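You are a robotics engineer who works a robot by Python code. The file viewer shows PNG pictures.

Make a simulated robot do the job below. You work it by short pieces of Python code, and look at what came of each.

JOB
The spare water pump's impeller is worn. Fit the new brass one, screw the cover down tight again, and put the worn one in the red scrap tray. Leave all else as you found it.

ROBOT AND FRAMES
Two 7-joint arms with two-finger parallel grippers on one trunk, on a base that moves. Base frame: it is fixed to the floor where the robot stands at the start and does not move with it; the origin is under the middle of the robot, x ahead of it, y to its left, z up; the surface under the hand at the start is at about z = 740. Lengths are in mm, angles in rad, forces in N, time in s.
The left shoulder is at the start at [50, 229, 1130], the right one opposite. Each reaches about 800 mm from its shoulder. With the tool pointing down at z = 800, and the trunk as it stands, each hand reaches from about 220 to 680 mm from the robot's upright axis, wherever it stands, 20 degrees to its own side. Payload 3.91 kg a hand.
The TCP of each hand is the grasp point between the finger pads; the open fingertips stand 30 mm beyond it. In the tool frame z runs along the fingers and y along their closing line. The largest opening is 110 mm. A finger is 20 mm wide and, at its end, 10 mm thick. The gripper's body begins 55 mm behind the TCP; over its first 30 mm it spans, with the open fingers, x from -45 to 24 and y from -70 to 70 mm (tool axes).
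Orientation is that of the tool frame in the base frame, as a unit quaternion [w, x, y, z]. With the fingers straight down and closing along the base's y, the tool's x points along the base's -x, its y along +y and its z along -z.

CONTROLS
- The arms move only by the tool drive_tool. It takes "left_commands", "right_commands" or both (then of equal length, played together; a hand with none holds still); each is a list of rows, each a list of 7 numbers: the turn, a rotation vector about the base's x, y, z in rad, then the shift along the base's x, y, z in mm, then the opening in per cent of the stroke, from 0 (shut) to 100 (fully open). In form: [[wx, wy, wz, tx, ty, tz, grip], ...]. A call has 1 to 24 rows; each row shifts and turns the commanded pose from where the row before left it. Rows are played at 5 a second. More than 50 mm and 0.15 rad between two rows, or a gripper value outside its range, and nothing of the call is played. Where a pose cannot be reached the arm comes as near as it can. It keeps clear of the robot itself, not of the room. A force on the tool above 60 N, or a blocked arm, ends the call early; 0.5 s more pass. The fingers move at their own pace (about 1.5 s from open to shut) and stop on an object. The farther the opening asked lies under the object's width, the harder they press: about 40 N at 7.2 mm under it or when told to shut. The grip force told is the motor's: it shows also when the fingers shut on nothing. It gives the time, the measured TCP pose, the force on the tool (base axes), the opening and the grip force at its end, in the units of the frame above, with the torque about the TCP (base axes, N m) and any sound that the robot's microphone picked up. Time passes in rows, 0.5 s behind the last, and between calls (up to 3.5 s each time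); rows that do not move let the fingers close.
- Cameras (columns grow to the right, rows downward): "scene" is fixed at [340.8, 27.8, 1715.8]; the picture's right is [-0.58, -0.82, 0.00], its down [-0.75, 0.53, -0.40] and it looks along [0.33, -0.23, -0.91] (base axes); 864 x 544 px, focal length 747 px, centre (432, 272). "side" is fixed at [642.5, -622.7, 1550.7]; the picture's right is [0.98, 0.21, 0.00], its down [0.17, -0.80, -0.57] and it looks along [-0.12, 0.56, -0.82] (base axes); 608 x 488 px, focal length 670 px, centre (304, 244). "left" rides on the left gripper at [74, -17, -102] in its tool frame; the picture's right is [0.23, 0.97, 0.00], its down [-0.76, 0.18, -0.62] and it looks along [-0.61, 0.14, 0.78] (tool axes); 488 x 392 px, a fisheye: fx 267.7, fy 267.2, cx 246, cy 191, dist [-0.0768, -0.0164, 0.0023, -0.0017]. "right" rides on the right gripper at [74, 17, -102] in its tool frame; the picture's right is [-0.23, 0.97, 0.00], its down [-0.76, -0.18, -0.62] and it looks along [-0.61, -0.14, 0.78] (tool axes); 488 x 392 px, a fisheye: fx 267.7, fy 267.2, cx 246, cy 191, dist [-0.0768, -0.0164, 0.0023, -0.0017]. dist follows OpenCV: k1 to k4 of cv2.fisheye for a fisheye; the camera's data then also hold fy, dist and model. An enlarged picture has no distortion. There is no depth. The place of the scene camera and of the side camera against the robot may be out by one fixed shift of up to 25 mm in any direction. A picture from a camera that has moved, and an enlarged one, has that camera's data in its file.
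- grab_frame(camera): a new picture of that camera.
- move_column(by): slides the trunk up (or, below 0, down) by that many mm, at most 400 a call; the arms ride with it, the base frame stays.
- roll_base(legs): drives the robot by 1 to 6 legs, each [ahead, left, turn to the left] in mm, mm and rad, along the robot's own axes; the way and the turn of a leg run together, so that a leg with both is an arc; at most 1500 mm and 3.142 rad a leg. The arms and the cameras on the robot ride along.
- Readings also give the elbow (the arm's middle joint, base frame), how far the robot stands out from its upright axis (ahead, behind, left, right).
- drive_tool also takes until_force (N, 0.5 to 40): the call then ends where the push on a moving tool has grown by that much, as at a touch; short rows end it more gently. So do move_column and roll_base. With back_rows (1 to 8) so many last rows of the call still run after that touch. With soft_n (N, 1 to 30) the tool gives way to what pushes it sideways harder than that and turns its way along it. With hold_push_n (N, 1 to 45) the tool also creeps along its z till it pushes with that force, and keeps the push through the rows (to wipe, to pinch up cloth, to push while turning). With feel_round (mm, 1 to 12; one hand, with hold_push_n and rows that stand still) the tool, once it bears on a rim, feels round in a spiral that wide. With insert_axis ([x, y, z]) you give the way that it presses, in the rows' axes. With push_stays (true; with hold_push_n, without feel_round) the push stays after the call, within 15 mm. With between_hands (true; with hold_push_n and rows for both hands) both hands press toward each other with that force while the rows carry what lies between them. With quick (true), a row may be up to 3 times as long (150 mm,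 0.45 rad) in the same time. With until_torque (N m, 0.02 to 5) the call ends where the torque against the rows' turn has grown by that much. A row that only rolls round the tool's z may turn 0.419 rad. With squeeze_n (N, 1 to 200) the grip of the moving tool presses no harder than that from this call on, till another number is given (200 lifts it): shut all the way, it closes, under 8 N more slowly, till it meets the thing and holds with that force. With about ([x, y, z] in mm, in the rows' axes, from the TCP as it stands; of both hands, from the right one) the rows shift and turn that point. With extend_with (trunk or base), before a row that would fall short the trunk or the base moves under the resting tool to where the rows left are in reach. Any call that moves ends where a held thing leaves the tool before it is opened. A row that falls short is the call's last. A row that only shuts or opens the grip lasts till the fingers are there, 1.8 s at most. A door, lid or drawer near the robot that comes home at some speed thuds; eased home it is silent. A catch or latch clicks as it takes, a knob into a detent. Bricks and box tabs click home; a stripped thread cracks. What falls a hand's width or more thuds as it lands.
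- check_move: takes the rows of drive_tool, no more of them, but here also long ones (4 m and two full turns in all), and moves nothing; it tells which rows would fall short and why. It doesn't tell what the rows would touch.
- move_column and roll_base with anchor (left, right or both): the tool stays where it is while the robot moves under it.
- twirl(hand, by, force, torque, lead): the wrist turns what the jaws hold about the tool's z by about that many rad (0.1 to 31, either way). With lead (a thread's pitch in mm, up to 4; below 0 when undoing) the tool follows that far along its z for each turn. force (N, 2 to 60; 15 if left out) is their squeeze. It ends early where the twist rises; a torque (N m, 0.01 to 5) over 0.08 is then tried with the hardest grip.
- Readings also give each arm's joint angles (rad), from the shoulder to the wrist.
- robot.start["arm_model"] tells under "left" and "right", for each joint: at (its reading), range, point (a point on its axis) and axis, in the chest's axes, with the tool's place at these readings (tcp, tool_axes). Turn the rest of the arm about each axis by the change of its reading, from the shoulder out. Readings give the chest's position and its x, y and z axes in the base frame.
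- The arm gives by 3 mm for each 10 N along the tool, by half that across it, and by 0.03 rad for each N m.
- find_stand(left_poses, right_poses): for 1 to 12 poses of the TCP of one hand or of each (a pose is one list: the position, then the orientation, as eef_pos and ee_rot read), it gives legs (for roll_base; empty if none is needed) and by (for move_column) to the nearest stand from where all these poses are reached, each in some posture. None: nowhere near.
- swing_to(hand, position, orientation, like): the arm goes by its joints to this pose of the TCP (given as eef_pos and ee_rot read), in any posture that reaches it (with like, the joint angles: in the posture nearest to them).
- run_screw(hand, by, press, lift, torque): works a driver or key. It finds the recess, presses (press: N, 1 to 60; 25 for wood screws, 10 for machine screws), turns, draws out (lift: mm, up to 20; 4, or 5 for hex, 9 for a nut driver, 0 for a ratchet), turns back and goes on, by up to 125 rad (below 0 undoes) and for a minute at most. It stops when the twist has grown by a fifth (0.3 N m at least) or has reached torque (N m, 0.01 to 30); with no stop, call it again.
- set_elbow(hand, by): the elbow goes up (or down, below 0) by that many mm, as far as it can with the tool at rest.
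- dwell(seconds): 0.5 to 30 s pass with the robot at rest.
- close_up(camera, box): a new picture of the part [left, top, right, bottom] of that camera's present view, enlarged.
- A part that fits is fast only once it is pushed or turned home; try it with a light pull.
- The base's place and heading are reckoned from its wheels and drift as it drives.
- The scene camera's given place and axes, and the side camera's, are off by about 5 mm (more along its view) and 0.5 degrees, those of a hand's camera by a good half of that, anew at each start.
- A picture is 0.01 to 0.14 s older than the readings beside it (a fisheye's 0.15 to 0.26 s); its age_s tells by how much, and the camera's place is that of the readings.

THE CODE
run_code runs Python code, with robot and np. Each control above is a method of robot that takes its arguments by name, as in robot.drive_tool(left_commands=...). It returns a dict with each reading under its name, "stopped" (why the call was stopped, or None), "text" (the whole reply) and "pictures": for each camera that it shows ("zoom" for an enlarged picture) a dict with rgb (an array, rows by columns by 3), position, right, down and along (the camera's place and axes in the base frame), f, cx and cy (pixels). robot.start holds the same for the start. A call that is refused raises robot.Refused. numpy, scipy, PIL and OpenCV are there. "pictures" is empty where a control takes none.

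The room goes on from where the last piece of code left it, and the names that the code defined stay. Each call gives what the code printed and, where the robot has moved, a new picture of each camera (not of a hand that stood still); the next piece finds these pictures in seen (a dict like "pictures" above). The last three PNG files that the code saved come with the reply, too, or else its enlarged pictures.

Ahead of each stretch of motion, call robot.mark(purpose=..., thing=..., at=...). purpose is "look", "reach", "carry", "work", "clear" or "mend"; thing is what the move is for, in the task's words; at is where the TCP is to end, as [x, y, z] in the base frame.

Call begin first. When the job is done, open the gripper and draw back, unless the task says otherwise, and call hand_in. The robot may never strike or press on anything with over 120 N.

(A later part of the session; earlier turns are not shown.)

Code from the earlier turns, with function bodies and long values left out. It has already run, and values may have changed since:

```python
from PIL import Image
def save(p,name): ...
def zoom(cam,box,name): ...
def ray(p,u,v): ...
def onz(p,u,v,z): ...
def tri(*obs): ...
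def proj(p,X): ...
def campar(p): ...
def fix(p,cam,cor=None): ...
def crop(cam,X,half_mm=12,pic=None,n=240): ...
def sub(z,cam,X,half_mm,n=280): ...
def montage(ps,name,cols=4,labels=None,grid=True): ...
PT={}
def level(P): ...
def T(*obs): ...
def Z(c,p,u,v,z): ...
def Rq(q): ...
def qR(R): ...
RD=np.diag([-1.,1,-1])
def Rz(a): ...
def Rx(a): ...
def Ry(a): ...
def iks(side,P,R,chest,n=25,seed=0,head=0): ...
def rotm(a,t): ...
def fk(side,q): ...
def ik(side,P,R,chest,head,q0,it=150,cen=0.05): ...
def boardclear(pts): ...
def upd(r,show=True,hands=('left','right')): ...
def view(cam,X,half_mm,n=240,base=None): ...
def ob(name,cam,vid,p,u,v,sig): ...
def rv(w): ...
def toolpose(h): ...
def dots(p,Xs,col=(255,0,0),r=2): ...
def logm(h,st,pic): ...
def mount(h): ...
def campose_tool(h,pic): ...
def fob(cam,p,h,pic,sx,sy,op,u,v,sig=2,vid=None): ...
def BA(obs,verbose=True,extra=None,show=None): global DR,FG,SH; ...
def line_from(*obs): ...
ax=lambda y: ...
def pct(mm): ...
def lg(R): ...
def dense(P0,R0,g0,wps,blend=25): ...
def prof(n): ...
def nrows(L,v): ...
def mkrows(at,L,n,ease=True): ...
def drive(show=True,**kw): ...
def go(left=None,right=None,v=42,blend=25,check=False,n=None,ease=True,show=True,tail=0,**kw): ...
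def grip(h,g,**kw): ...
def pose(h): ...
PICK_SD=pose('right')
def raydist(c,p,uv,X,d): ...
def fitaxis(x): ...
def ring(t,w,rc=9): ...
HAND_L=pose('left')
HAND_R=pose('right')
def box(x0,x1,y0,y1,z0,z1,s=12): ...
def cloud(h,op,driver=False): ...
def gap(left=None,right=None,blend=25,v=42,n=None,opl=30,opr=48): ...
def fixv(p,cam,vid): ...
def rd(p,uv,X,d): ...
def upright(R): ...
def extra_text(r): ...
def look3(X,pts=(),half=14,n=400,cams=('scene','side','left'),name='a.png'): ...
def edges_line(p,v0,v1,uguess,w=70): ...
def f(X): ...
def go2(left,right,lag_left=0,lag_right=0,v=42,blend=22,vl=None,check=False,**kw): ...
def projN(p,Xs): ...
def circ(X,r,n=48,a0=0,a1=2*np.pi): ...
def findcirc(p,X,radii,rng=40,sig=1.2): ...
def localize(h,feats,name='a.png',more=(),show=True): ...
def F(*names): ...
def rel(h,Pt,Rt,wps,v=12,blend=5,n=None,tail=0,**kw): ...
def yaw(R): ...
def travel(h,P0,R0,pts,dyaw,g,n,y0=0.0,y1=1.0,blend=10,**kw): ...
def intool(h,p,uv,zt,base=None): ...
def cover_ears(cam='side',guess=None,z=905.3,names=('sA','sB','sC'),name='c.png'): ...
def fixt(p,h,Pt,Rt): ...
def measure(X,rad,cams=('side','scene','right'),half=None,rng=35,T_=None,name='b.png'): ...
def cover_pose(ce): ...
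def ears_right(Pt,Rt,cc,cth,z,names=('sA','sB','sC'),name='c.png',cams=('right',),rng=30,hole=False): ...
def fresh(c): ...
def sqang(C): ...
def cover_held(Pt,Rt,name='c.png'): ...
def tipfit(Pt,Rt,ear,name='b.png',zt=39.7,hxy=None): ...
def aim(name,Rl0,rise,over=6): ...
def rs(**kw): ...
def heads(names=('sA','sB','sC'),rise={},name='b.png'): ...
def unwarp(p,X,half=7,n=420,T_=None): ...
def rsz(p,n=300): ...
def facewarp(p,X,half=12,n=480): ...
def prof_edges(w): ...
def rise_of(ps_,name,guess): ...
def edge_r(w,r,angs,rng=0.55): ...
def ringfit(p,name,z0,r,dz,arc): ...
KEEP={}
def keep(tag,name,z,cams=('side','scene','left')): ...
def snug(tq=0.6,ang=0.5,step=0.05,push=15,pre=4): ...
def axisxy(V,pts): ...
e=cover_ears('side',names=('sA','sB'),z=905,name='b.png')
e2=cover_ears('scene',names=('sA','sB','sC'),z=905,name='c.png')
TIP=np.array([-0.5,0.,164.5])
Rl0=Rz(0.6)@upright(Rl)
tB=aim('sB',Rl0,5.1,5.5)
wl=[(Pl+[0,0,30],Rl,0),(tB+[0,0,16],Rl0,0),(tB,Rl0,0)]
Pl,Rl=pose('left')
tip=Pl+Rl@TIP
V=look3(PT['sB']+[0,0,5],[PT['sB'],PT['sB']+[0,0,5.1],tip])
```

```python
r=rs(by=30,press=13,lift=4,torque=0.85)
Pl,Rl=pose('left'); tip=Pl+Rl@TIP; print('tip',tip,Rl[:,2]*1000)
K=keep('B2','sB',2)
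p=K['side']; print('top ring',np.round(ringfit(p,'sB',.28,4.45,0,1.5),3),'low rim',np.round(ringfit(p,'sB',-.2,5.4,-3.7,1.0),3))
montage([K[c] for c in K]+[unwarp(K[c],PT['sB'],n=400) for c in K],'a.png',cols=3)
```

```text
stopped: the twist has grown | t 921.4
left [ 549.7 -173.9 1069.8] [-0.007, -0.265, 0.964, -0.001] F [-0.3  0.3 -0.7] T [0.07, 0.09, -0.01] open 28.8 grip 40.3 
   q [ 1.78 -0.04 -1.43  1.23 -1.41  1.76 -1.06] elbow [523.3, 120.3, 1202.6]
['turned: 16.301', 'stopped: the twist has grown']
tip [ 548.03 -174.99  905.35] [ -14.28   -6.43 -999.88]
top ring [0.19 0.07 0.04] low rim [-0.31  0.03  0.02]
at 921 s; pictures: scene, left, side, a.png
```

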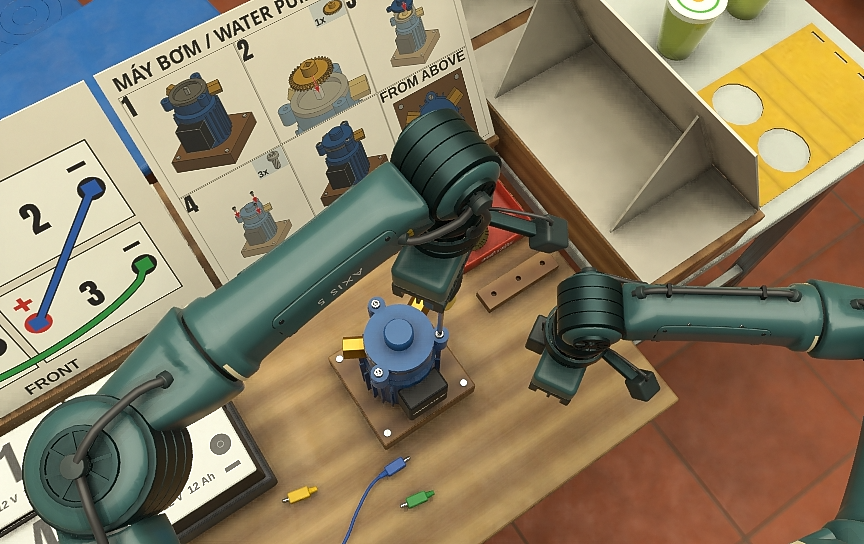

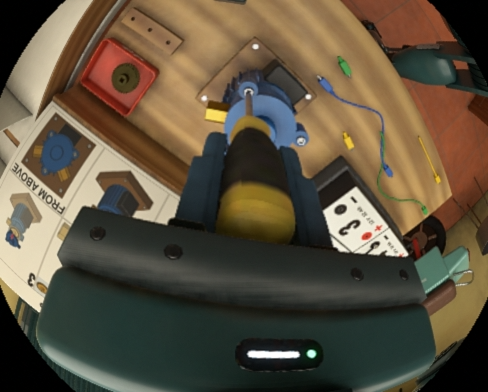

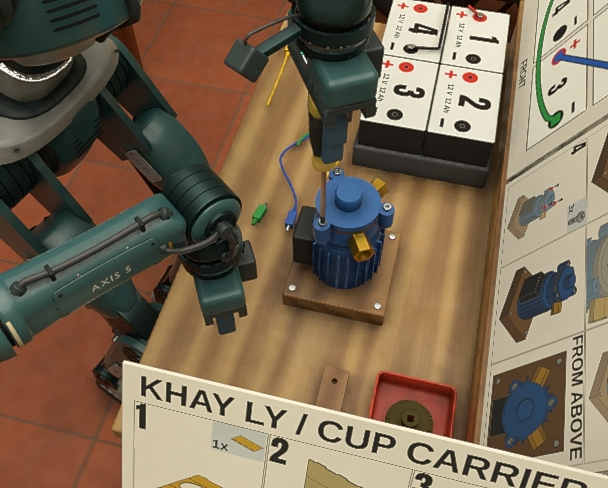

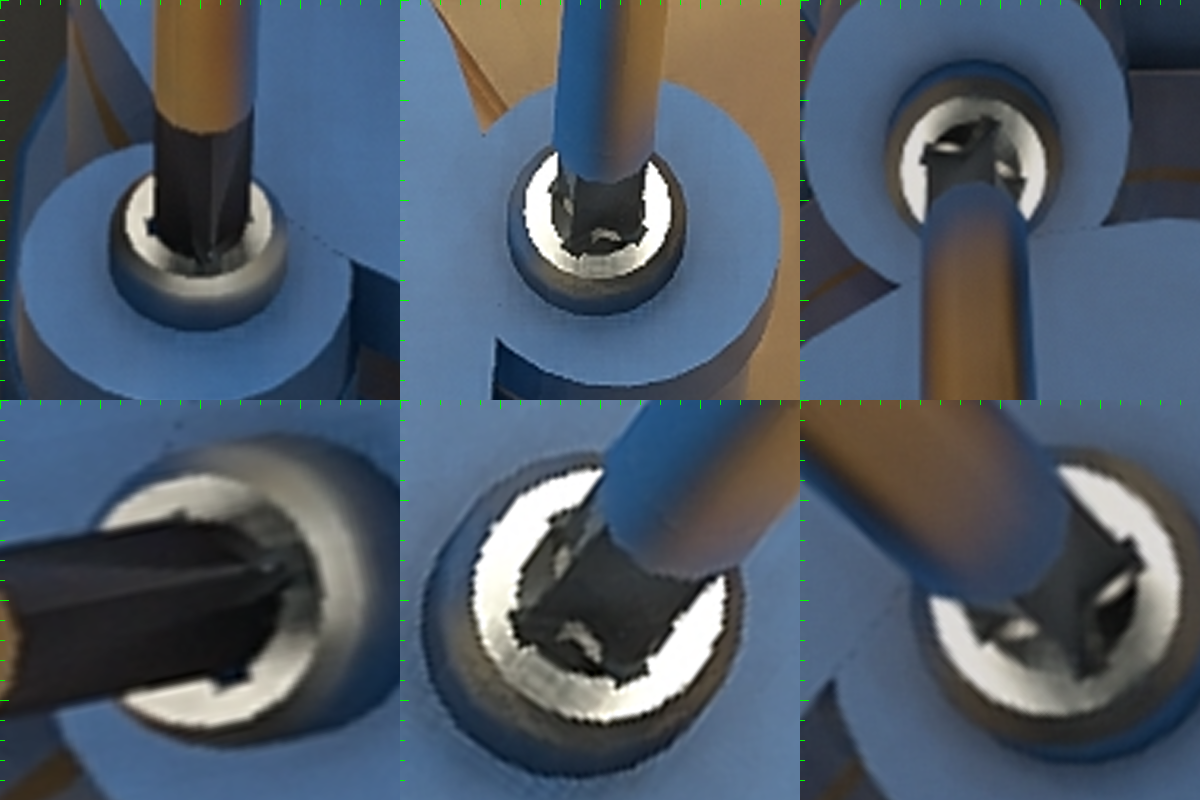

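```python
r=snug(0.8,0.4,step=0.04,push=18,pre=3)
K=keep('B3','sB',2)
montage([unwarp(KEEP[k][c],PT['sB']+[0,0,.1],n=400) for k in('B2','B3') for c in('side','scene','left')],'a.png',cols=3)
for nm in('HAND_L','HAND_R','PICK_SD','RHr','PHr','RHl'):
    print(nm,globals()[nm])
```

```text
stopped: stopped in row 8 (left hand): the torque grew by the amount asked; the commanded pose is now the measured one | t 923.4
left [ 550.  -173.4 1069.7] [-0.01, -0.22, 0.976, -0.002] F [-0.4  0.8 -0.1] T [0.08, 0.13, 0.01] open 28.8 grip 39.5 
   q [ 1.77 -0.03 -1.43  1.23 -1.41  1.76 -1.16] elbow [525.4, 122.1, 1196.7]
  >> ["left joints allow a turn about the tool's z of: [1.745, -4.189]", 'stopped in row 8 (left hand): the torque grew by the amount asked; the commanded pose is now the measured one']
rolled 0.09217816387369838 dz -0.21946005515678735
HAND_L (array([ 504.99,  -69.15, 1081.16]), array([[-0.98, -0.19, -0.01],
       [-0.13,  0.7 , -0.7 ],
       [ 0.14, -0.69, -0.71]]))
HAND_R (array([ 504.69, -116.67, 1063.23]), array([[ 0.  , -1.  ,  0.  ],
       [-0.75, -0.  ,  0.66],
       [-0.66, -0.  , -0.75]]))
PICK_SD (array([ 399.96, -189.75,  773.26]), array([[-0.06, -1.  , -0.  ],
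       [-1.  ,  0.06,  0.  ],
       [-0.  ,  0.  , -1.  ]]))
RHr [[-0.   -1.    0.  ]
 [-0.75  0.    0.66]
 [-0.66  0.   -0.75]]
PHr [ 505. -115. 1065.]
RHl [[-1.    0.    0.  ]
 [ 0.    0.71 -0.71]
 [ 0.   -0.71 -0.71]]
at 923 s; pictures: scene, left, side, a.png
```

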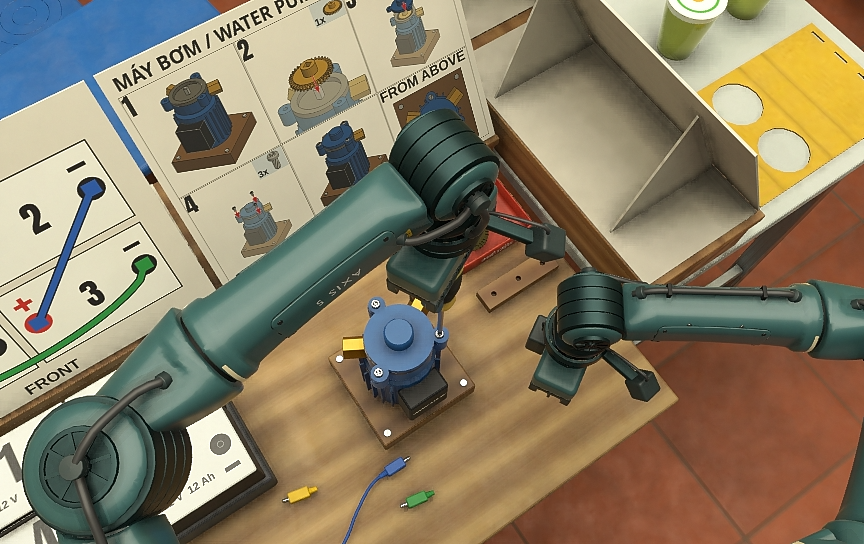

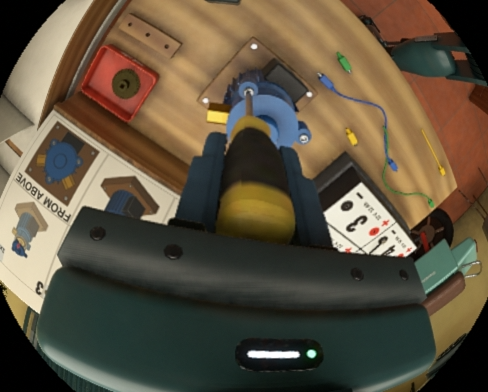

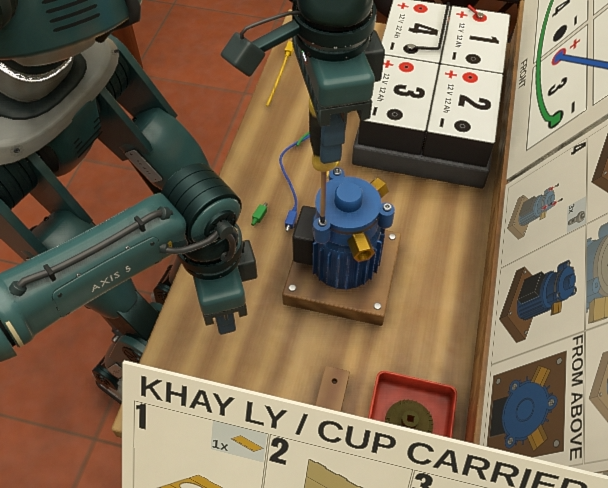

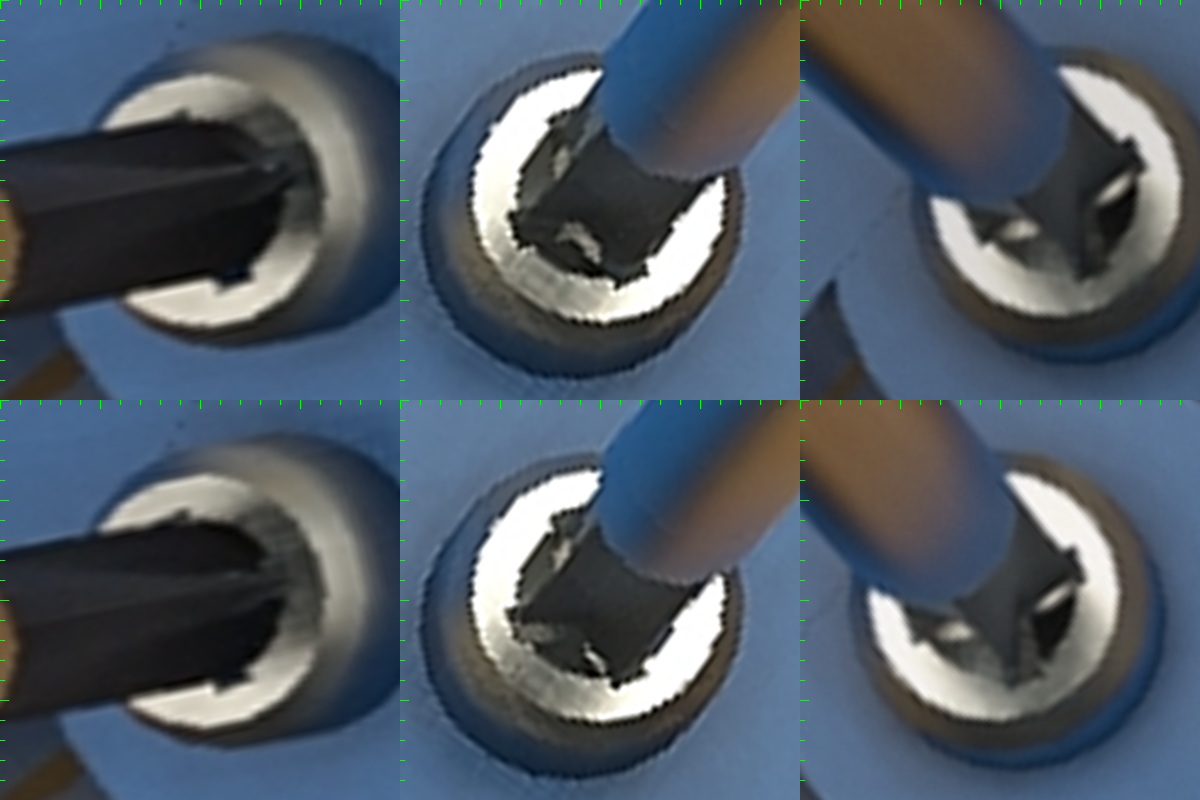

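```python
Pl,Rl=pose('left'); Pr,Rr=pose('right')
def slerp(Ra,Rb,t): return rv(lg(Rb@Ra.T)*t)@Ra
zr=HAND_R[1][:,2]; PRE=HAND_R[0]-zr*40
wl=[(Pl+[0,0,38],Rl,0),(HAND_L[0],HAND_L[1],0)]
wr=[((462,-268,1010),slerp(Rr,HAND_R[1],0.5),pct(48)),(HAND_R[0]-zr*70+[0,-18,-16],HAND_R[1],pct(48)),(PRE,HAND_R[1],pct(48))]
for lag in(2,4): print(go2(wl,wr,lag_right=lag,vl=36,blend=30,check=True))
at,L=dense(Pl,Rl,0,wl,30); print(np.array([at(s)[0]+at(s)[1]@TIP for s in np.linspace(0,L,12)]).round(0).tolist())
```

```text
[63. 62. 59. 55. 60. 69. 73. 78. 67. 62. 62. 50. 40. 16. 10.]
15 every row is in reach
9.52880235334725
[63. 62. 58. 53. 49. 44. 51. 66. 76. 73. 64. 62. 62. 50. 40. 16. 10.]
17 every row is in reach
9.52880235334725
[[548.0, -174.0, 905.0], [548.0, -174.0, 932.0], [545.0, -176.0, 941.0], [542.0, -178.0, 940.0], [538.0, -180.0, 940.0], [534.0, -182.0, 941.0], [530.0, -184.0, 942.0], [525.0, -185.0, 945.0], [520.0, -186.0, 949.0], [515.0, -186.0, 953.0], [510.0, -186.0, 958.0], [504.0, -185.0, 964.0]]
at 923 s; pictures: scene, side
```

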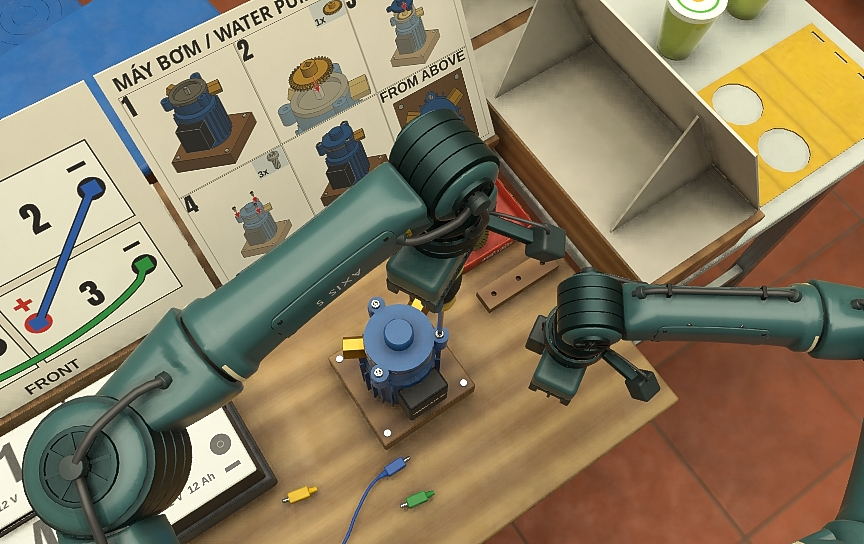

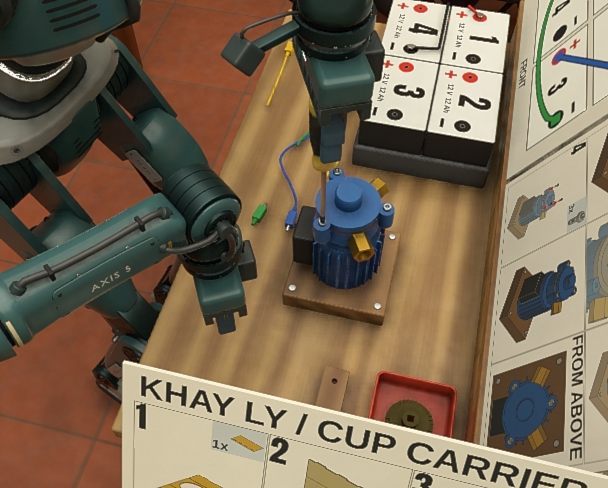

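```python
PRE=HAND_R[0]-zr*46
wr=[((462,-268,1010),slerp(Rr,HAND_R[1],0.5),pct(48)),(HAND_R[0]-zr*76+[0,-18,-16],HAND_R[1],pct(48)),(PRE,HAND_R[1],pct(48))]
robot.mark(purpose='carry',thing='screwdriver',at=[float(x) for x in HAND_L[0]])
r=go2(wl,wr,lag_right=2,vl=36,blend=30)
Pl,Rl=pose('left'); Pr,Rr=pose('right')
G=Pl+Rl@[-0.2,0,47]
print('handle point in right tool',Rr.T@(G-Pr),'dir',Rr.T@Rl[:,2])
V=look3(G,[G,Pl+Rl@[-.3,0,72],Pr+Rr@[0,0,67.5]],half=50,n=480,cams=('scene','side','right'))
```

```text
stopped: None | t 926.7
left [ 503.6  -69.9 1081. ] [-0.04, -0.091, 0.921, -0.377] F [-0.4 -0.1 -1.5] T [0.0, -0.01, -0.04] open 28.8 grip 39.8 
   q [ 1.44  0.7  -1.13  2.16 -1.55  1.15 -1.23] elbow [523.0, 342.4, 1108.8]
right [ 504.3 -146.3 1097.9] [-0.25, 0.663, -0.66, -0.247] F [ 0.4  0.3 -0.9] T [-0.02, 0.02, 0.0] open 47.4 grip 0.0 
   q [ 1.44  0.73 -1.04  1.86  2.04 -1.44 -0.63] elbow [317.8, -466.0, 1113.3]
  >> ["left joints allow a turn about the tool's z of: [1.745, -4.189]", "right joints allow a turn about the tool's z of: [4.189, -2.443]"]
handle point in right tool [-0.46  0.18 67.99] dir [1.   0.01 0.07]
at 927 s; pictures: scene, right, left, side, a.png
```

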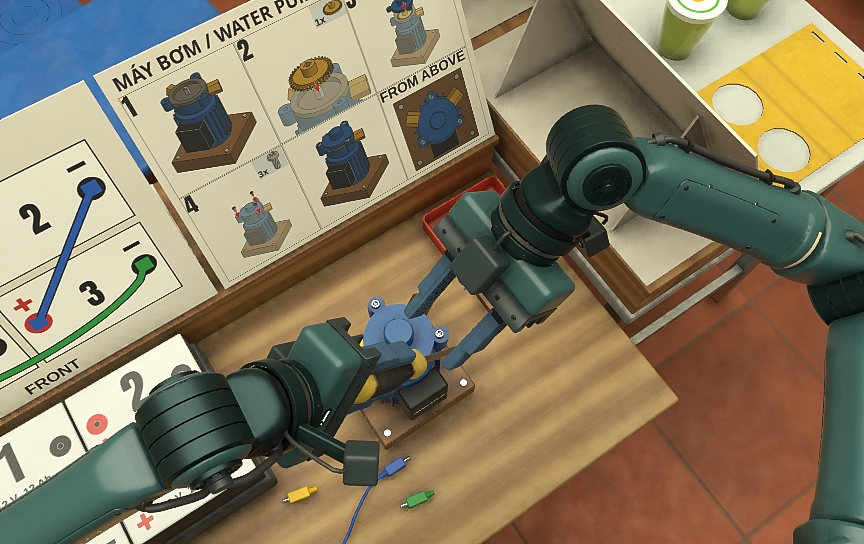

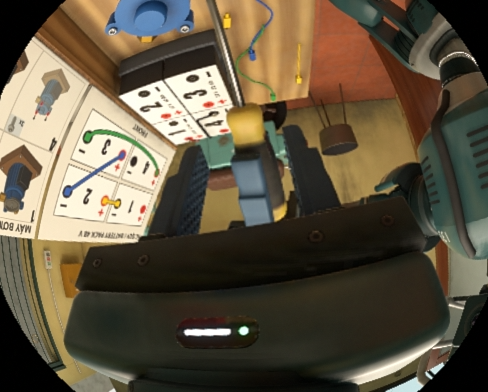

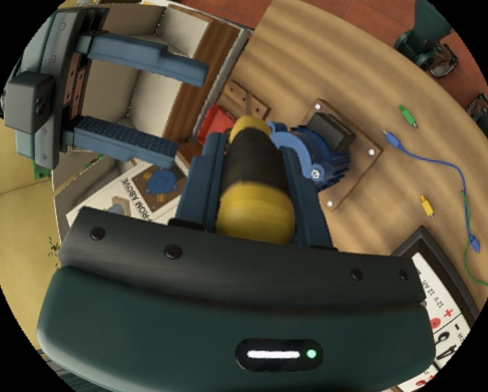

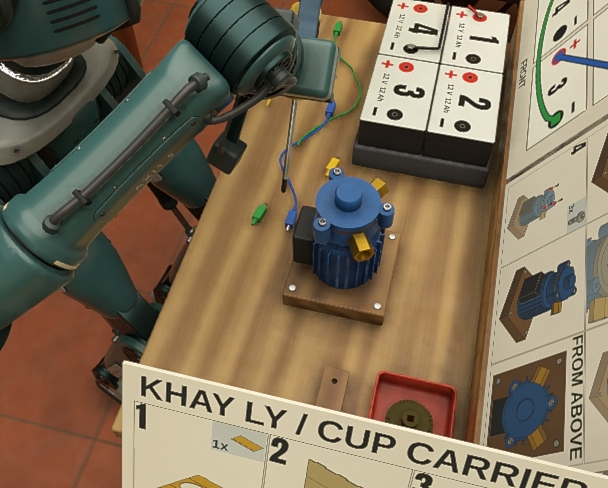

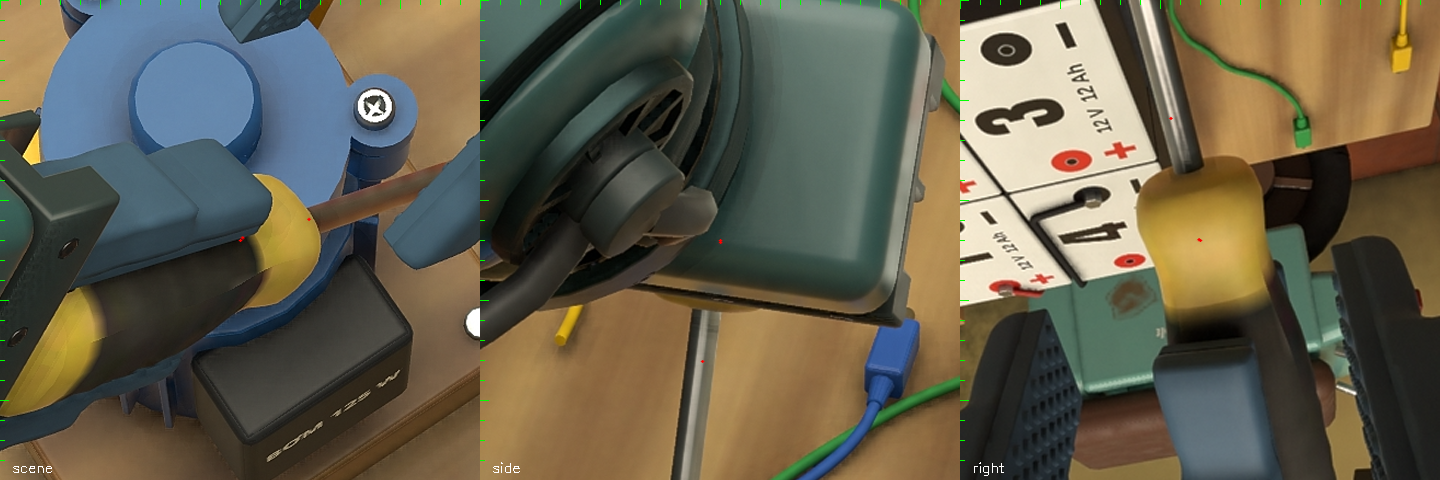

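```python
tgt=Pr+Rr@[-0.4,0.7,46.5]
robot.mark(purpose='reach',thing='screwdriver',at=[float(x) for x in tgt])
r=go(right=[(tgt,Rr,pct(46))],n=5)
Pl,Rl=pose('left'); Pr,Rr=pose('right'); G=Pl+Rl@[-0.2,0,47]
print('handle point in right tool',Rr.T@(G-Pr),'left F',r['left_contact_force'])
V=look3(G,[Pr+Rr@[0,0,21.5],Pr+Rr@[25,.25,23.1]],half=40,n=480,cams=('scene','right'))
```

```text
stopped: None | t 928.3
right [ 503.3 -117.1 1064.1] [-0.25, 0.664, -0.66, -0.248] F [ 1.  -0.3  0.2] T [0.03, -0.02, -0.03] open 46.6 grip 0.0 
   q [ 1.38  0.68 -1.09  1.92  1.95 -1.35 -0.59] elbow [325.5, -460.1, 1094.1]
  >> ["right joints allow a turn about the tool's z of: [4.189, -2.443]"]
handle point in right tool [-0.88 -0.9  22.63] left F [-0.1, -0.2, -0.7]
at 928 s; pictures: scene, right, side, a.png
```

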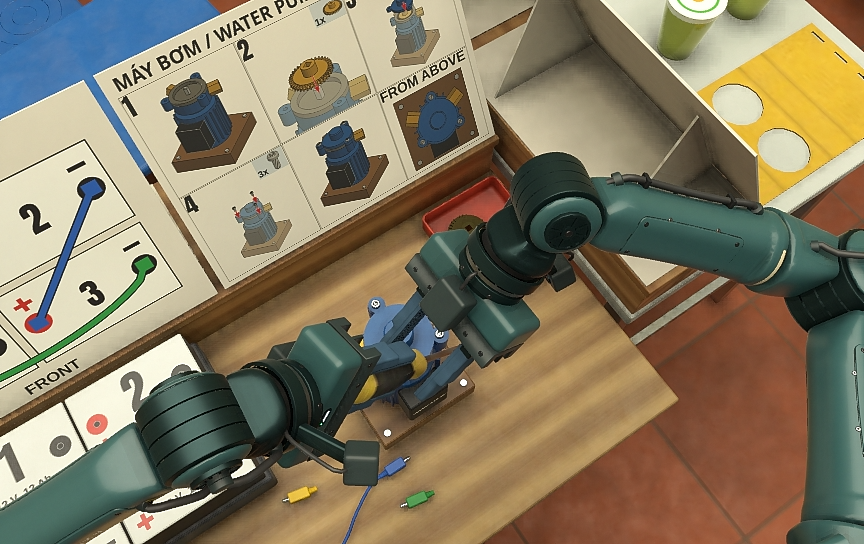

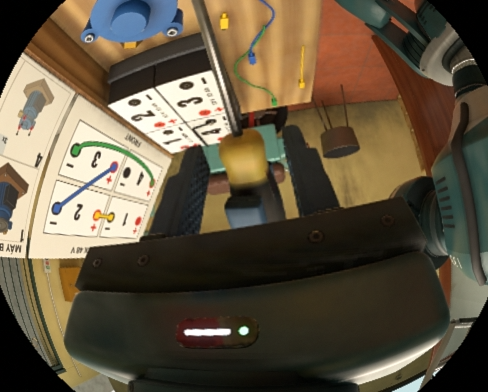

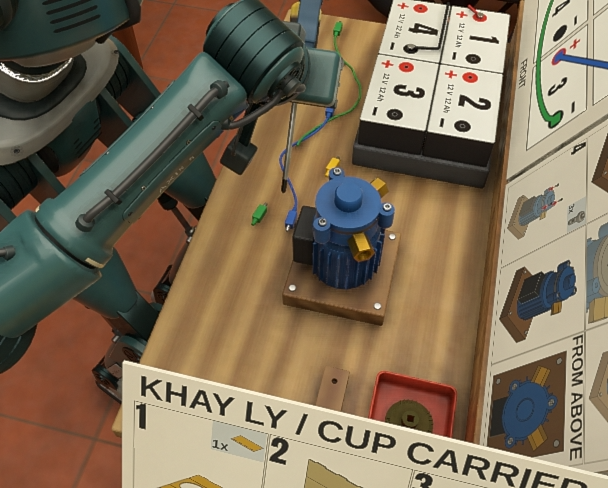

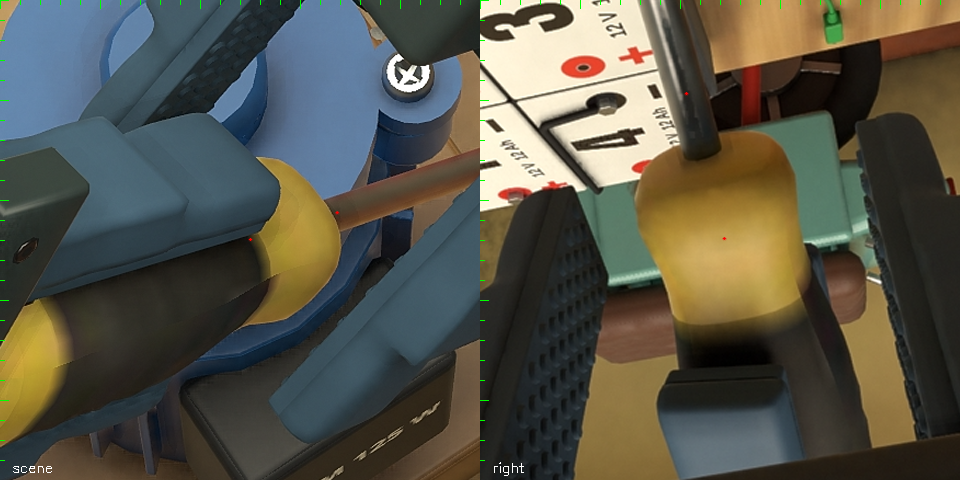

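```python
d=Rr@[0,0,1.2]
r=drive(right_commands=[[0,0,0,*map(float,d),pct(40)],[0,0,0,0,0,0,0]],squeeze_n=200)
print('left',r['left_contact_force'],r['left_ft_torque'],r['left_opening'],r['left_finger_force'])
Pl,Rl=pose('left'); Pr,Rr=pose('right'); G=Pl+Rl@[-0.2,0,47]
V=look3(G,[Pr+Rr@[0,0,21.5],Pr+Rr@[25,.25,23.1]],half=40,n=480,cams=('scene','right','left'))
```

```text
stopped: None | t 929.0
right [ 503.7 -116.8 1062.6] [-0.25, 0.664, -0.66, -0.248] F [-1.1  0.2 -0.4] T [0.01, 0.01, 0.02] open 25.5 grip 40.2 
   q [ 1.38  0.68 -1.09  1.92  1.95 -1.35 -0.59] elbow [325.5, -460.1, 1094.1]
  >> ["right joints allow a turn about the tool's z of: [4.189, -2.443]"]
left [0.0, 0.7, 0.0] [0.07, 0.01, -0.04] 28.8 39.7
at 929 s; pictures: scene, right, side, a.png
```

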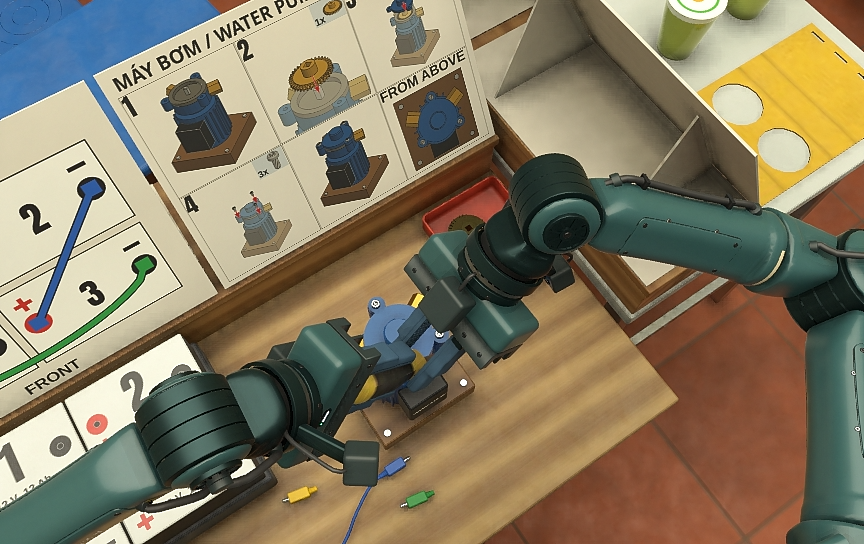

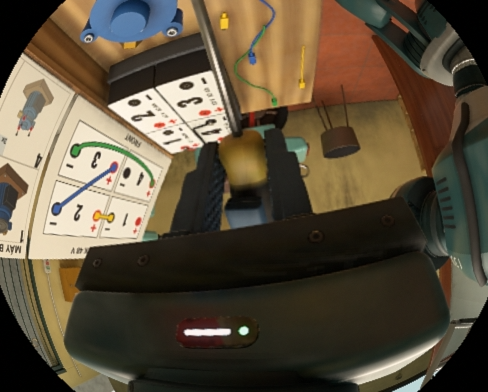

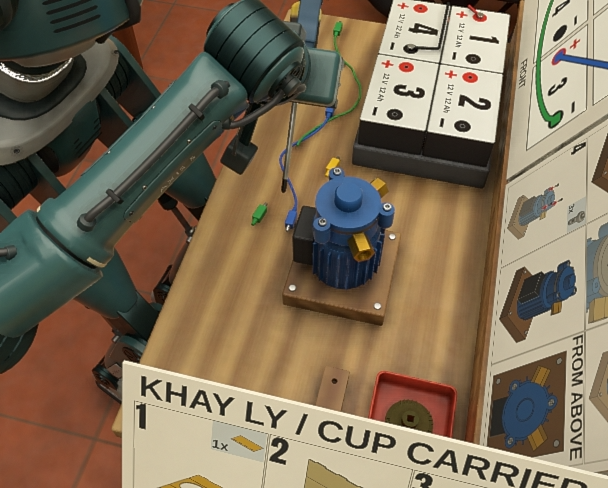

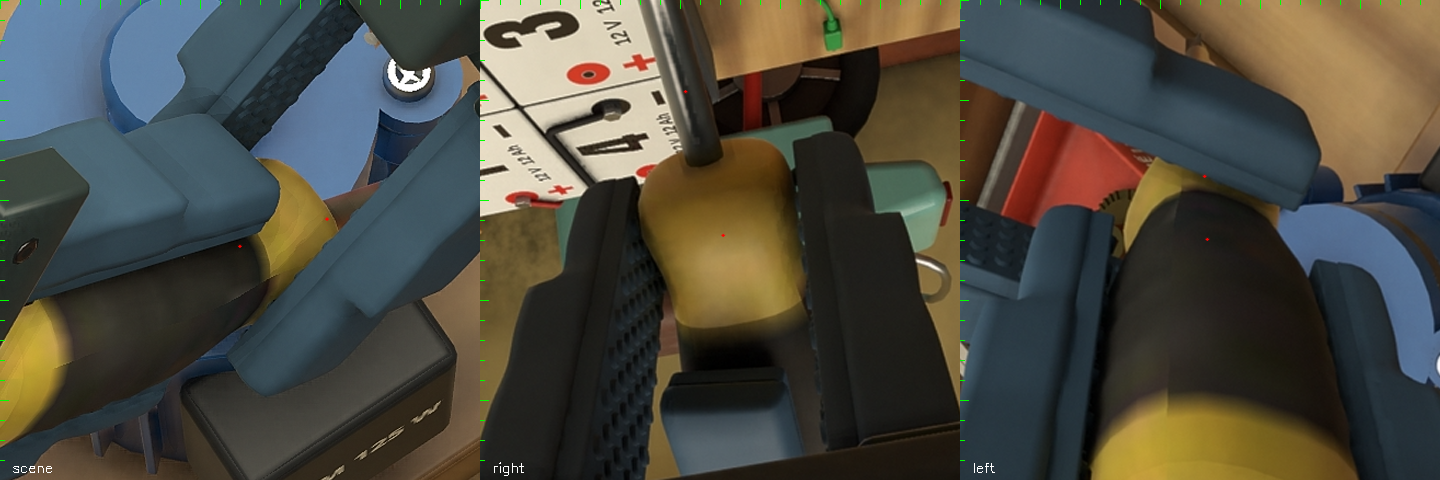

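```python
zl=Rl[:,2]
robot.mark(purpose='clear',thing='screwdriver',at=[float(x) for x in Pl-zl*85])
r=grip('left',pct(52))
r=go(left=[(Pl-zl*85,Rl,pct(52))],n=5)
Pl,Rl=pose('left'); Pr,Rr=pose('right'); print(r['right_opening'],r['right_finger_force'],r['right_contact_force'])
dv=np.array([1,0.01,0.065]); dv/=np.linalg.norm(dv); A0=np.array([0,0,21.4])
pts=[Pr+Rr@(A0+dv*s) for s in(-83,0,25,118)]
V=look3(Pr+Rr@(A0+dv*15),pts,half=115,n=500,cams=('scene','side','right'))
```

```text
stopped: None | t 929.8
left [ 503.7  -69.9 1081. ] [-0.04, -0.09, 0.921, -0.377] F [ 0.6 -0.8 -0.1] T [0.02, -0.02, -0.02] open 51.9 grip 0.0 
   q [ 1.44  0.7  -1.13  2.16 -1.55  1.16 -1.23] elbow [523.0, 342.4, 1108.8]
  >> ["left joints allow a turn about the tool's z of: [1.745, -4.189]"]
stopped: None | t 931.2
left [ 505.6  -10.9 1139.5] [-0.04, -0.091, 0.921, -0.377] F [-0.3  0.8  0.3] T [0.0, 0.03, 0.02] open 51.9 grip 0.0 
   q [ 1.52  0.85 -0.97  2.17 -1.3   1.27 -1.32] elbow [505.9, 388.9, 1132.4]
  >> ["left joints allow a turn about the tool's z of: [1.745, -5.236]"]
25.5 40.3 [0.0, 0.1, -0.6]
Traceback (most recent call last):
  File "code150", line 8, in <module>
    V=look3(Pr+Rr@(A0+dv*15),pts,half=115,n=500,cams=('scene','side','right'))
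  File "code34", line 6, in look3
    V={c:view(c,X,half,n=n,base=robot.grab_frame(camera=c)['pictures'][c]) for c in cams}
         ~~~~^^^^^^^^^^^^^^^^^^^^^^^^^^^^^^^^^^^^^^^^^^^^^^^^^^^^^^^^^^^^^
  File "code13", line 8, in view
    z=robot.close_up(camera=cam,box=[int(round(u-hw)),int(round(v-hh)),int(round(u+hw)),int(round(v+hh))])['pictures']['zoom']
      ~~~~~~~~~~~~~~^^^^^^^^^^^^^^^^^^^^^^^^^^^^^^^^^^^^^^^^^^^^^^^^^^^^^^^^^^^^^^^^^^^^^^^^^^^^^^^^^^^^^^
Refused: -41 is not a number from 0 to 488
at 931 s; pictures: scene, left, side, 1437_zoom.png, 1439_zoom.png
```

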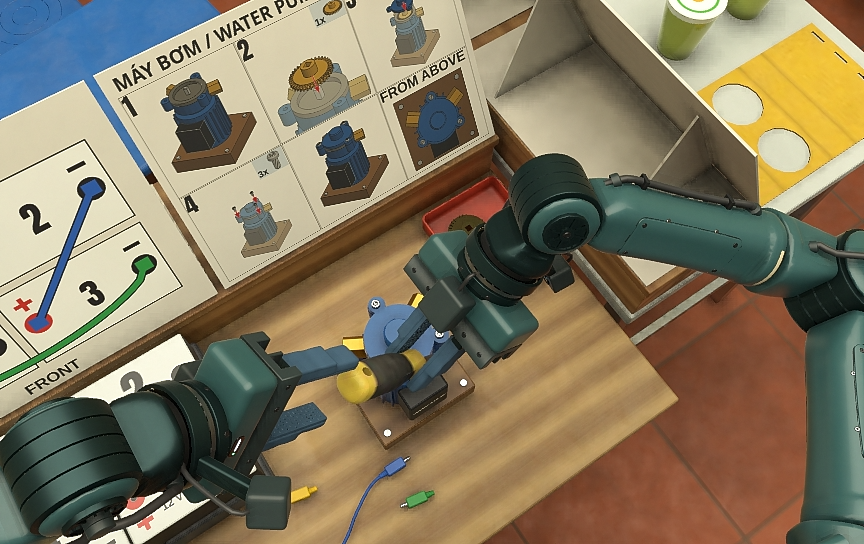

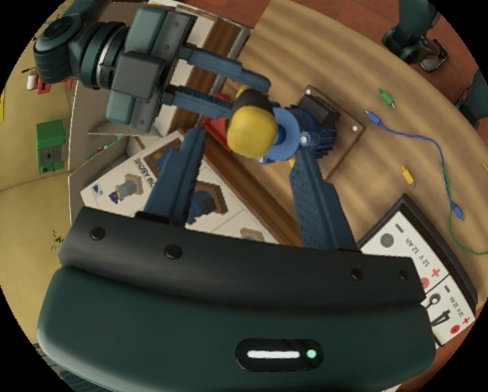

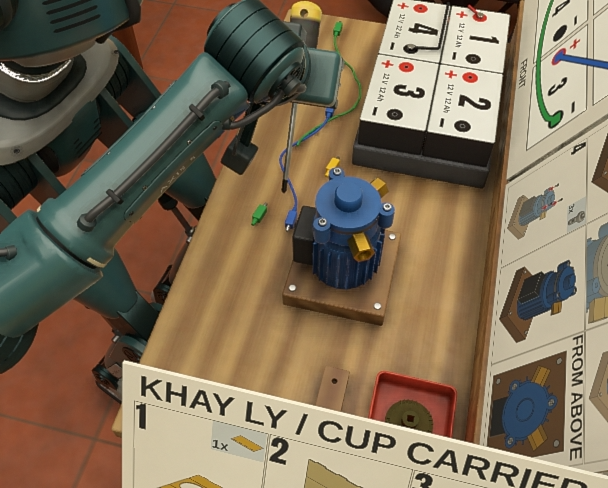

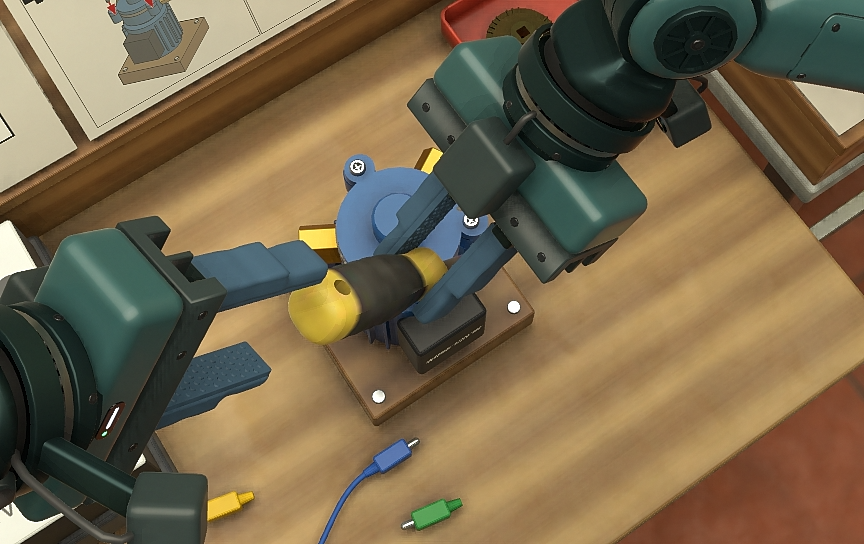

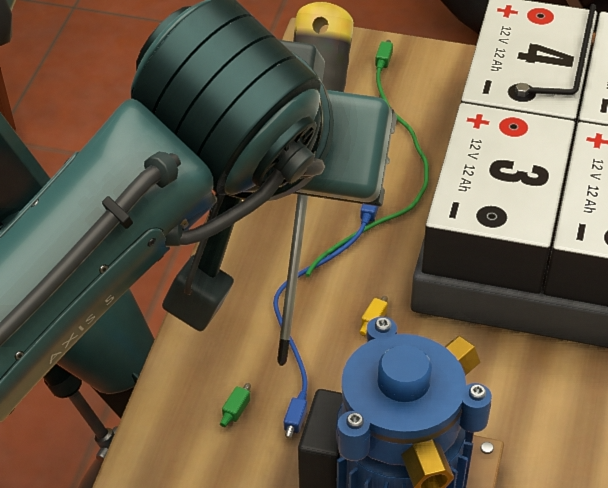

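```python
sc=fresh('scene'); f=fix(sc,'scene')
print('green plug',onz(f,433,493,745),onz(f,403,506,745),'blue',onz(f,410,458,745))
wr=[((440,-160,1010),slerp(Rr,PICK_SD[1],0.5),0),((401,-189,870),PICK_SD[1],0),(PICK_SD[0]+[0,0,14],PICK_SD[1],0)]
RL=Rz(0.1)@RD
wl=[((495,70,1160),slerp(Rl,RL,0.35),80),((450,190,1080),RL,100)]
print(go2(wl,wr,blend=40,check=True))
at,L=dense(Pr,Rr,0,wr,40)
for s in np.linspace(0,L,9):
    P_,R_,_=at(s); print((P_+R_@(A0+dv*118)).round(0),(P_+R_@(A0-dv*86)).round(0))
s0=robot.start['pictures']['scene']; Image.fromarray(np.vstack([s0['rgb'],sc['rgb']])).save('a.png')
```

```text
green plug [427.69 -79.71 745.  ] [436.56 -40.4  745.  ] blue [479.58 -80.9  745.  ]
[  2.  23.  89. 150. 186. 225. 248. 253. 263. 271. 274.]
11 every row is in reach
2.1756859194565203
[ 503. -184.  963.] [ 504.  -40. 1107.]
[ 479. -213.  954.] [ 482.  -51. 1078.]
[ 455. -240.  946.] [ 460.  -63. 1048.]
[ 433. -263.  930.] [ 441.  -75. 1008.]
[ 419. -280.  901.] [429. -84. 959.]
[ 407. -293.  872.] [419. -93. 909.]
[ 396. -303.  841.] [ 410. -101.  860.]
[ 392. -307.  801.] [ 406. -104.  815.]
[ 392. -307.  758.] [ 406. -104.  772.]
at 931 s; pictures: scene, side, a.png
```

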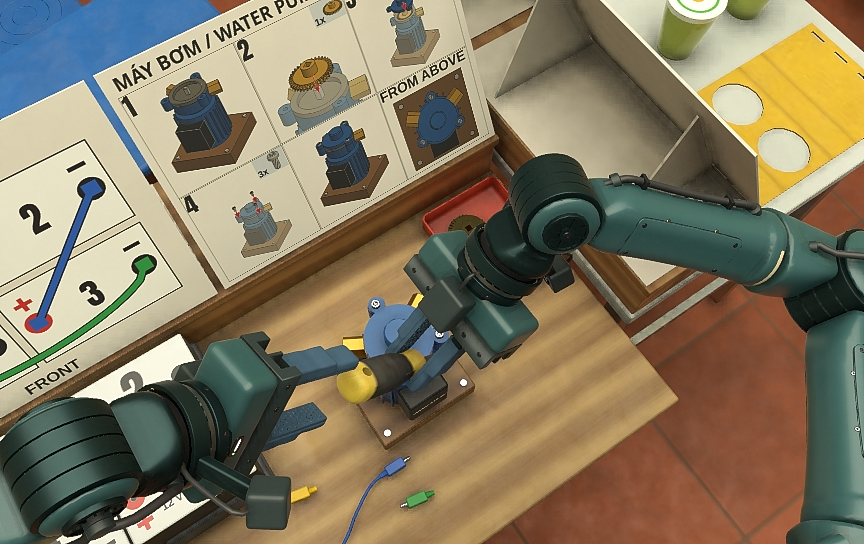

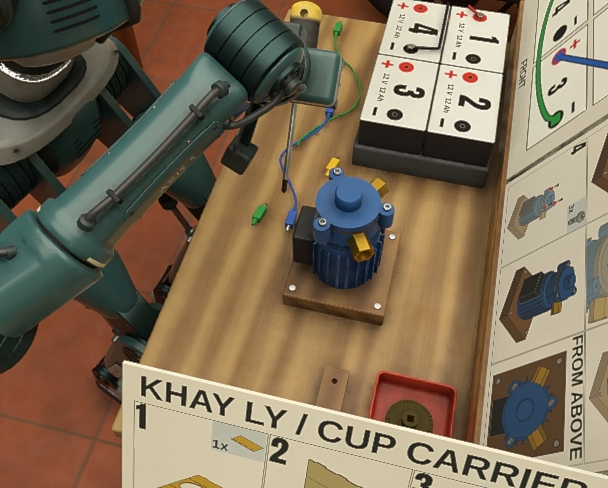

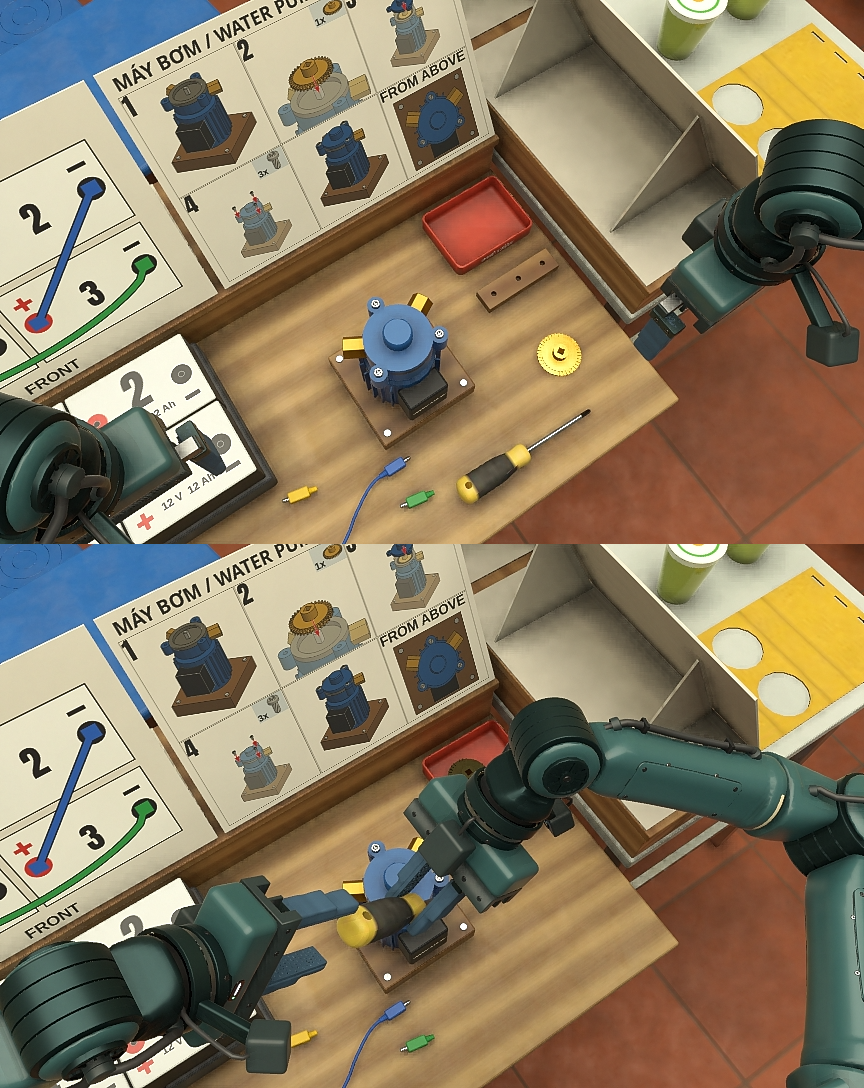

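```python
robot.mark(purpose='carry',thing='screwdriver',at=[float(x) for x in PICK_SD[0]])
r=go2(wl,wr,blend=40,v=36)
Pr,Rr=pose('right')
print('tip',Pr+Rr@(A0+dv*118),'butt',Pr+Rr@(A0-dv*86))
V=look3(Pr+Rr@(A0+dv*15),[Pr+Rr@(A0+dv*s) for s in(-86,25,118)],half=115,n=600,cams=('scene','side'))
```

```text
stopped: None | t 934.0
left [ 448.6  189.5 1079.1] [0.001, -0.052, 0.999, -0.001] F [-0.4 -0.1  0.4] T [0.03, -0.01, 0.01] open 110.0 grip 0.0 
   q [ 1.61  1.19 -1.    2.43 -1.08  1.94 -1.46] elbow [433.3, 466.2, 1152.9]
right [ 400.1 -190.9  787.4] [0.001, -0.688, 0.726, 0.002] F [-0.6  0.  -0.6] T [-0.02, -0.02, 0.01] open 25.5 grip 39.9 
   q [ 1.12  0.76 -1.67  2.18  1.06 -1.43 -0.29] elbow [286.1, -466.0, 1029.7]
  >> ["left joints allow a turn about the tool's z of: [1.571, -4.538]", "right joints allow a turn about the tool's z of: [3.665, -2.967]"]
tip [ 392.48 -308.22  758.15] butt [ 405.69 -105.14  772.34]
at 934 s; pictures: scene, right, left, side, a.png
```

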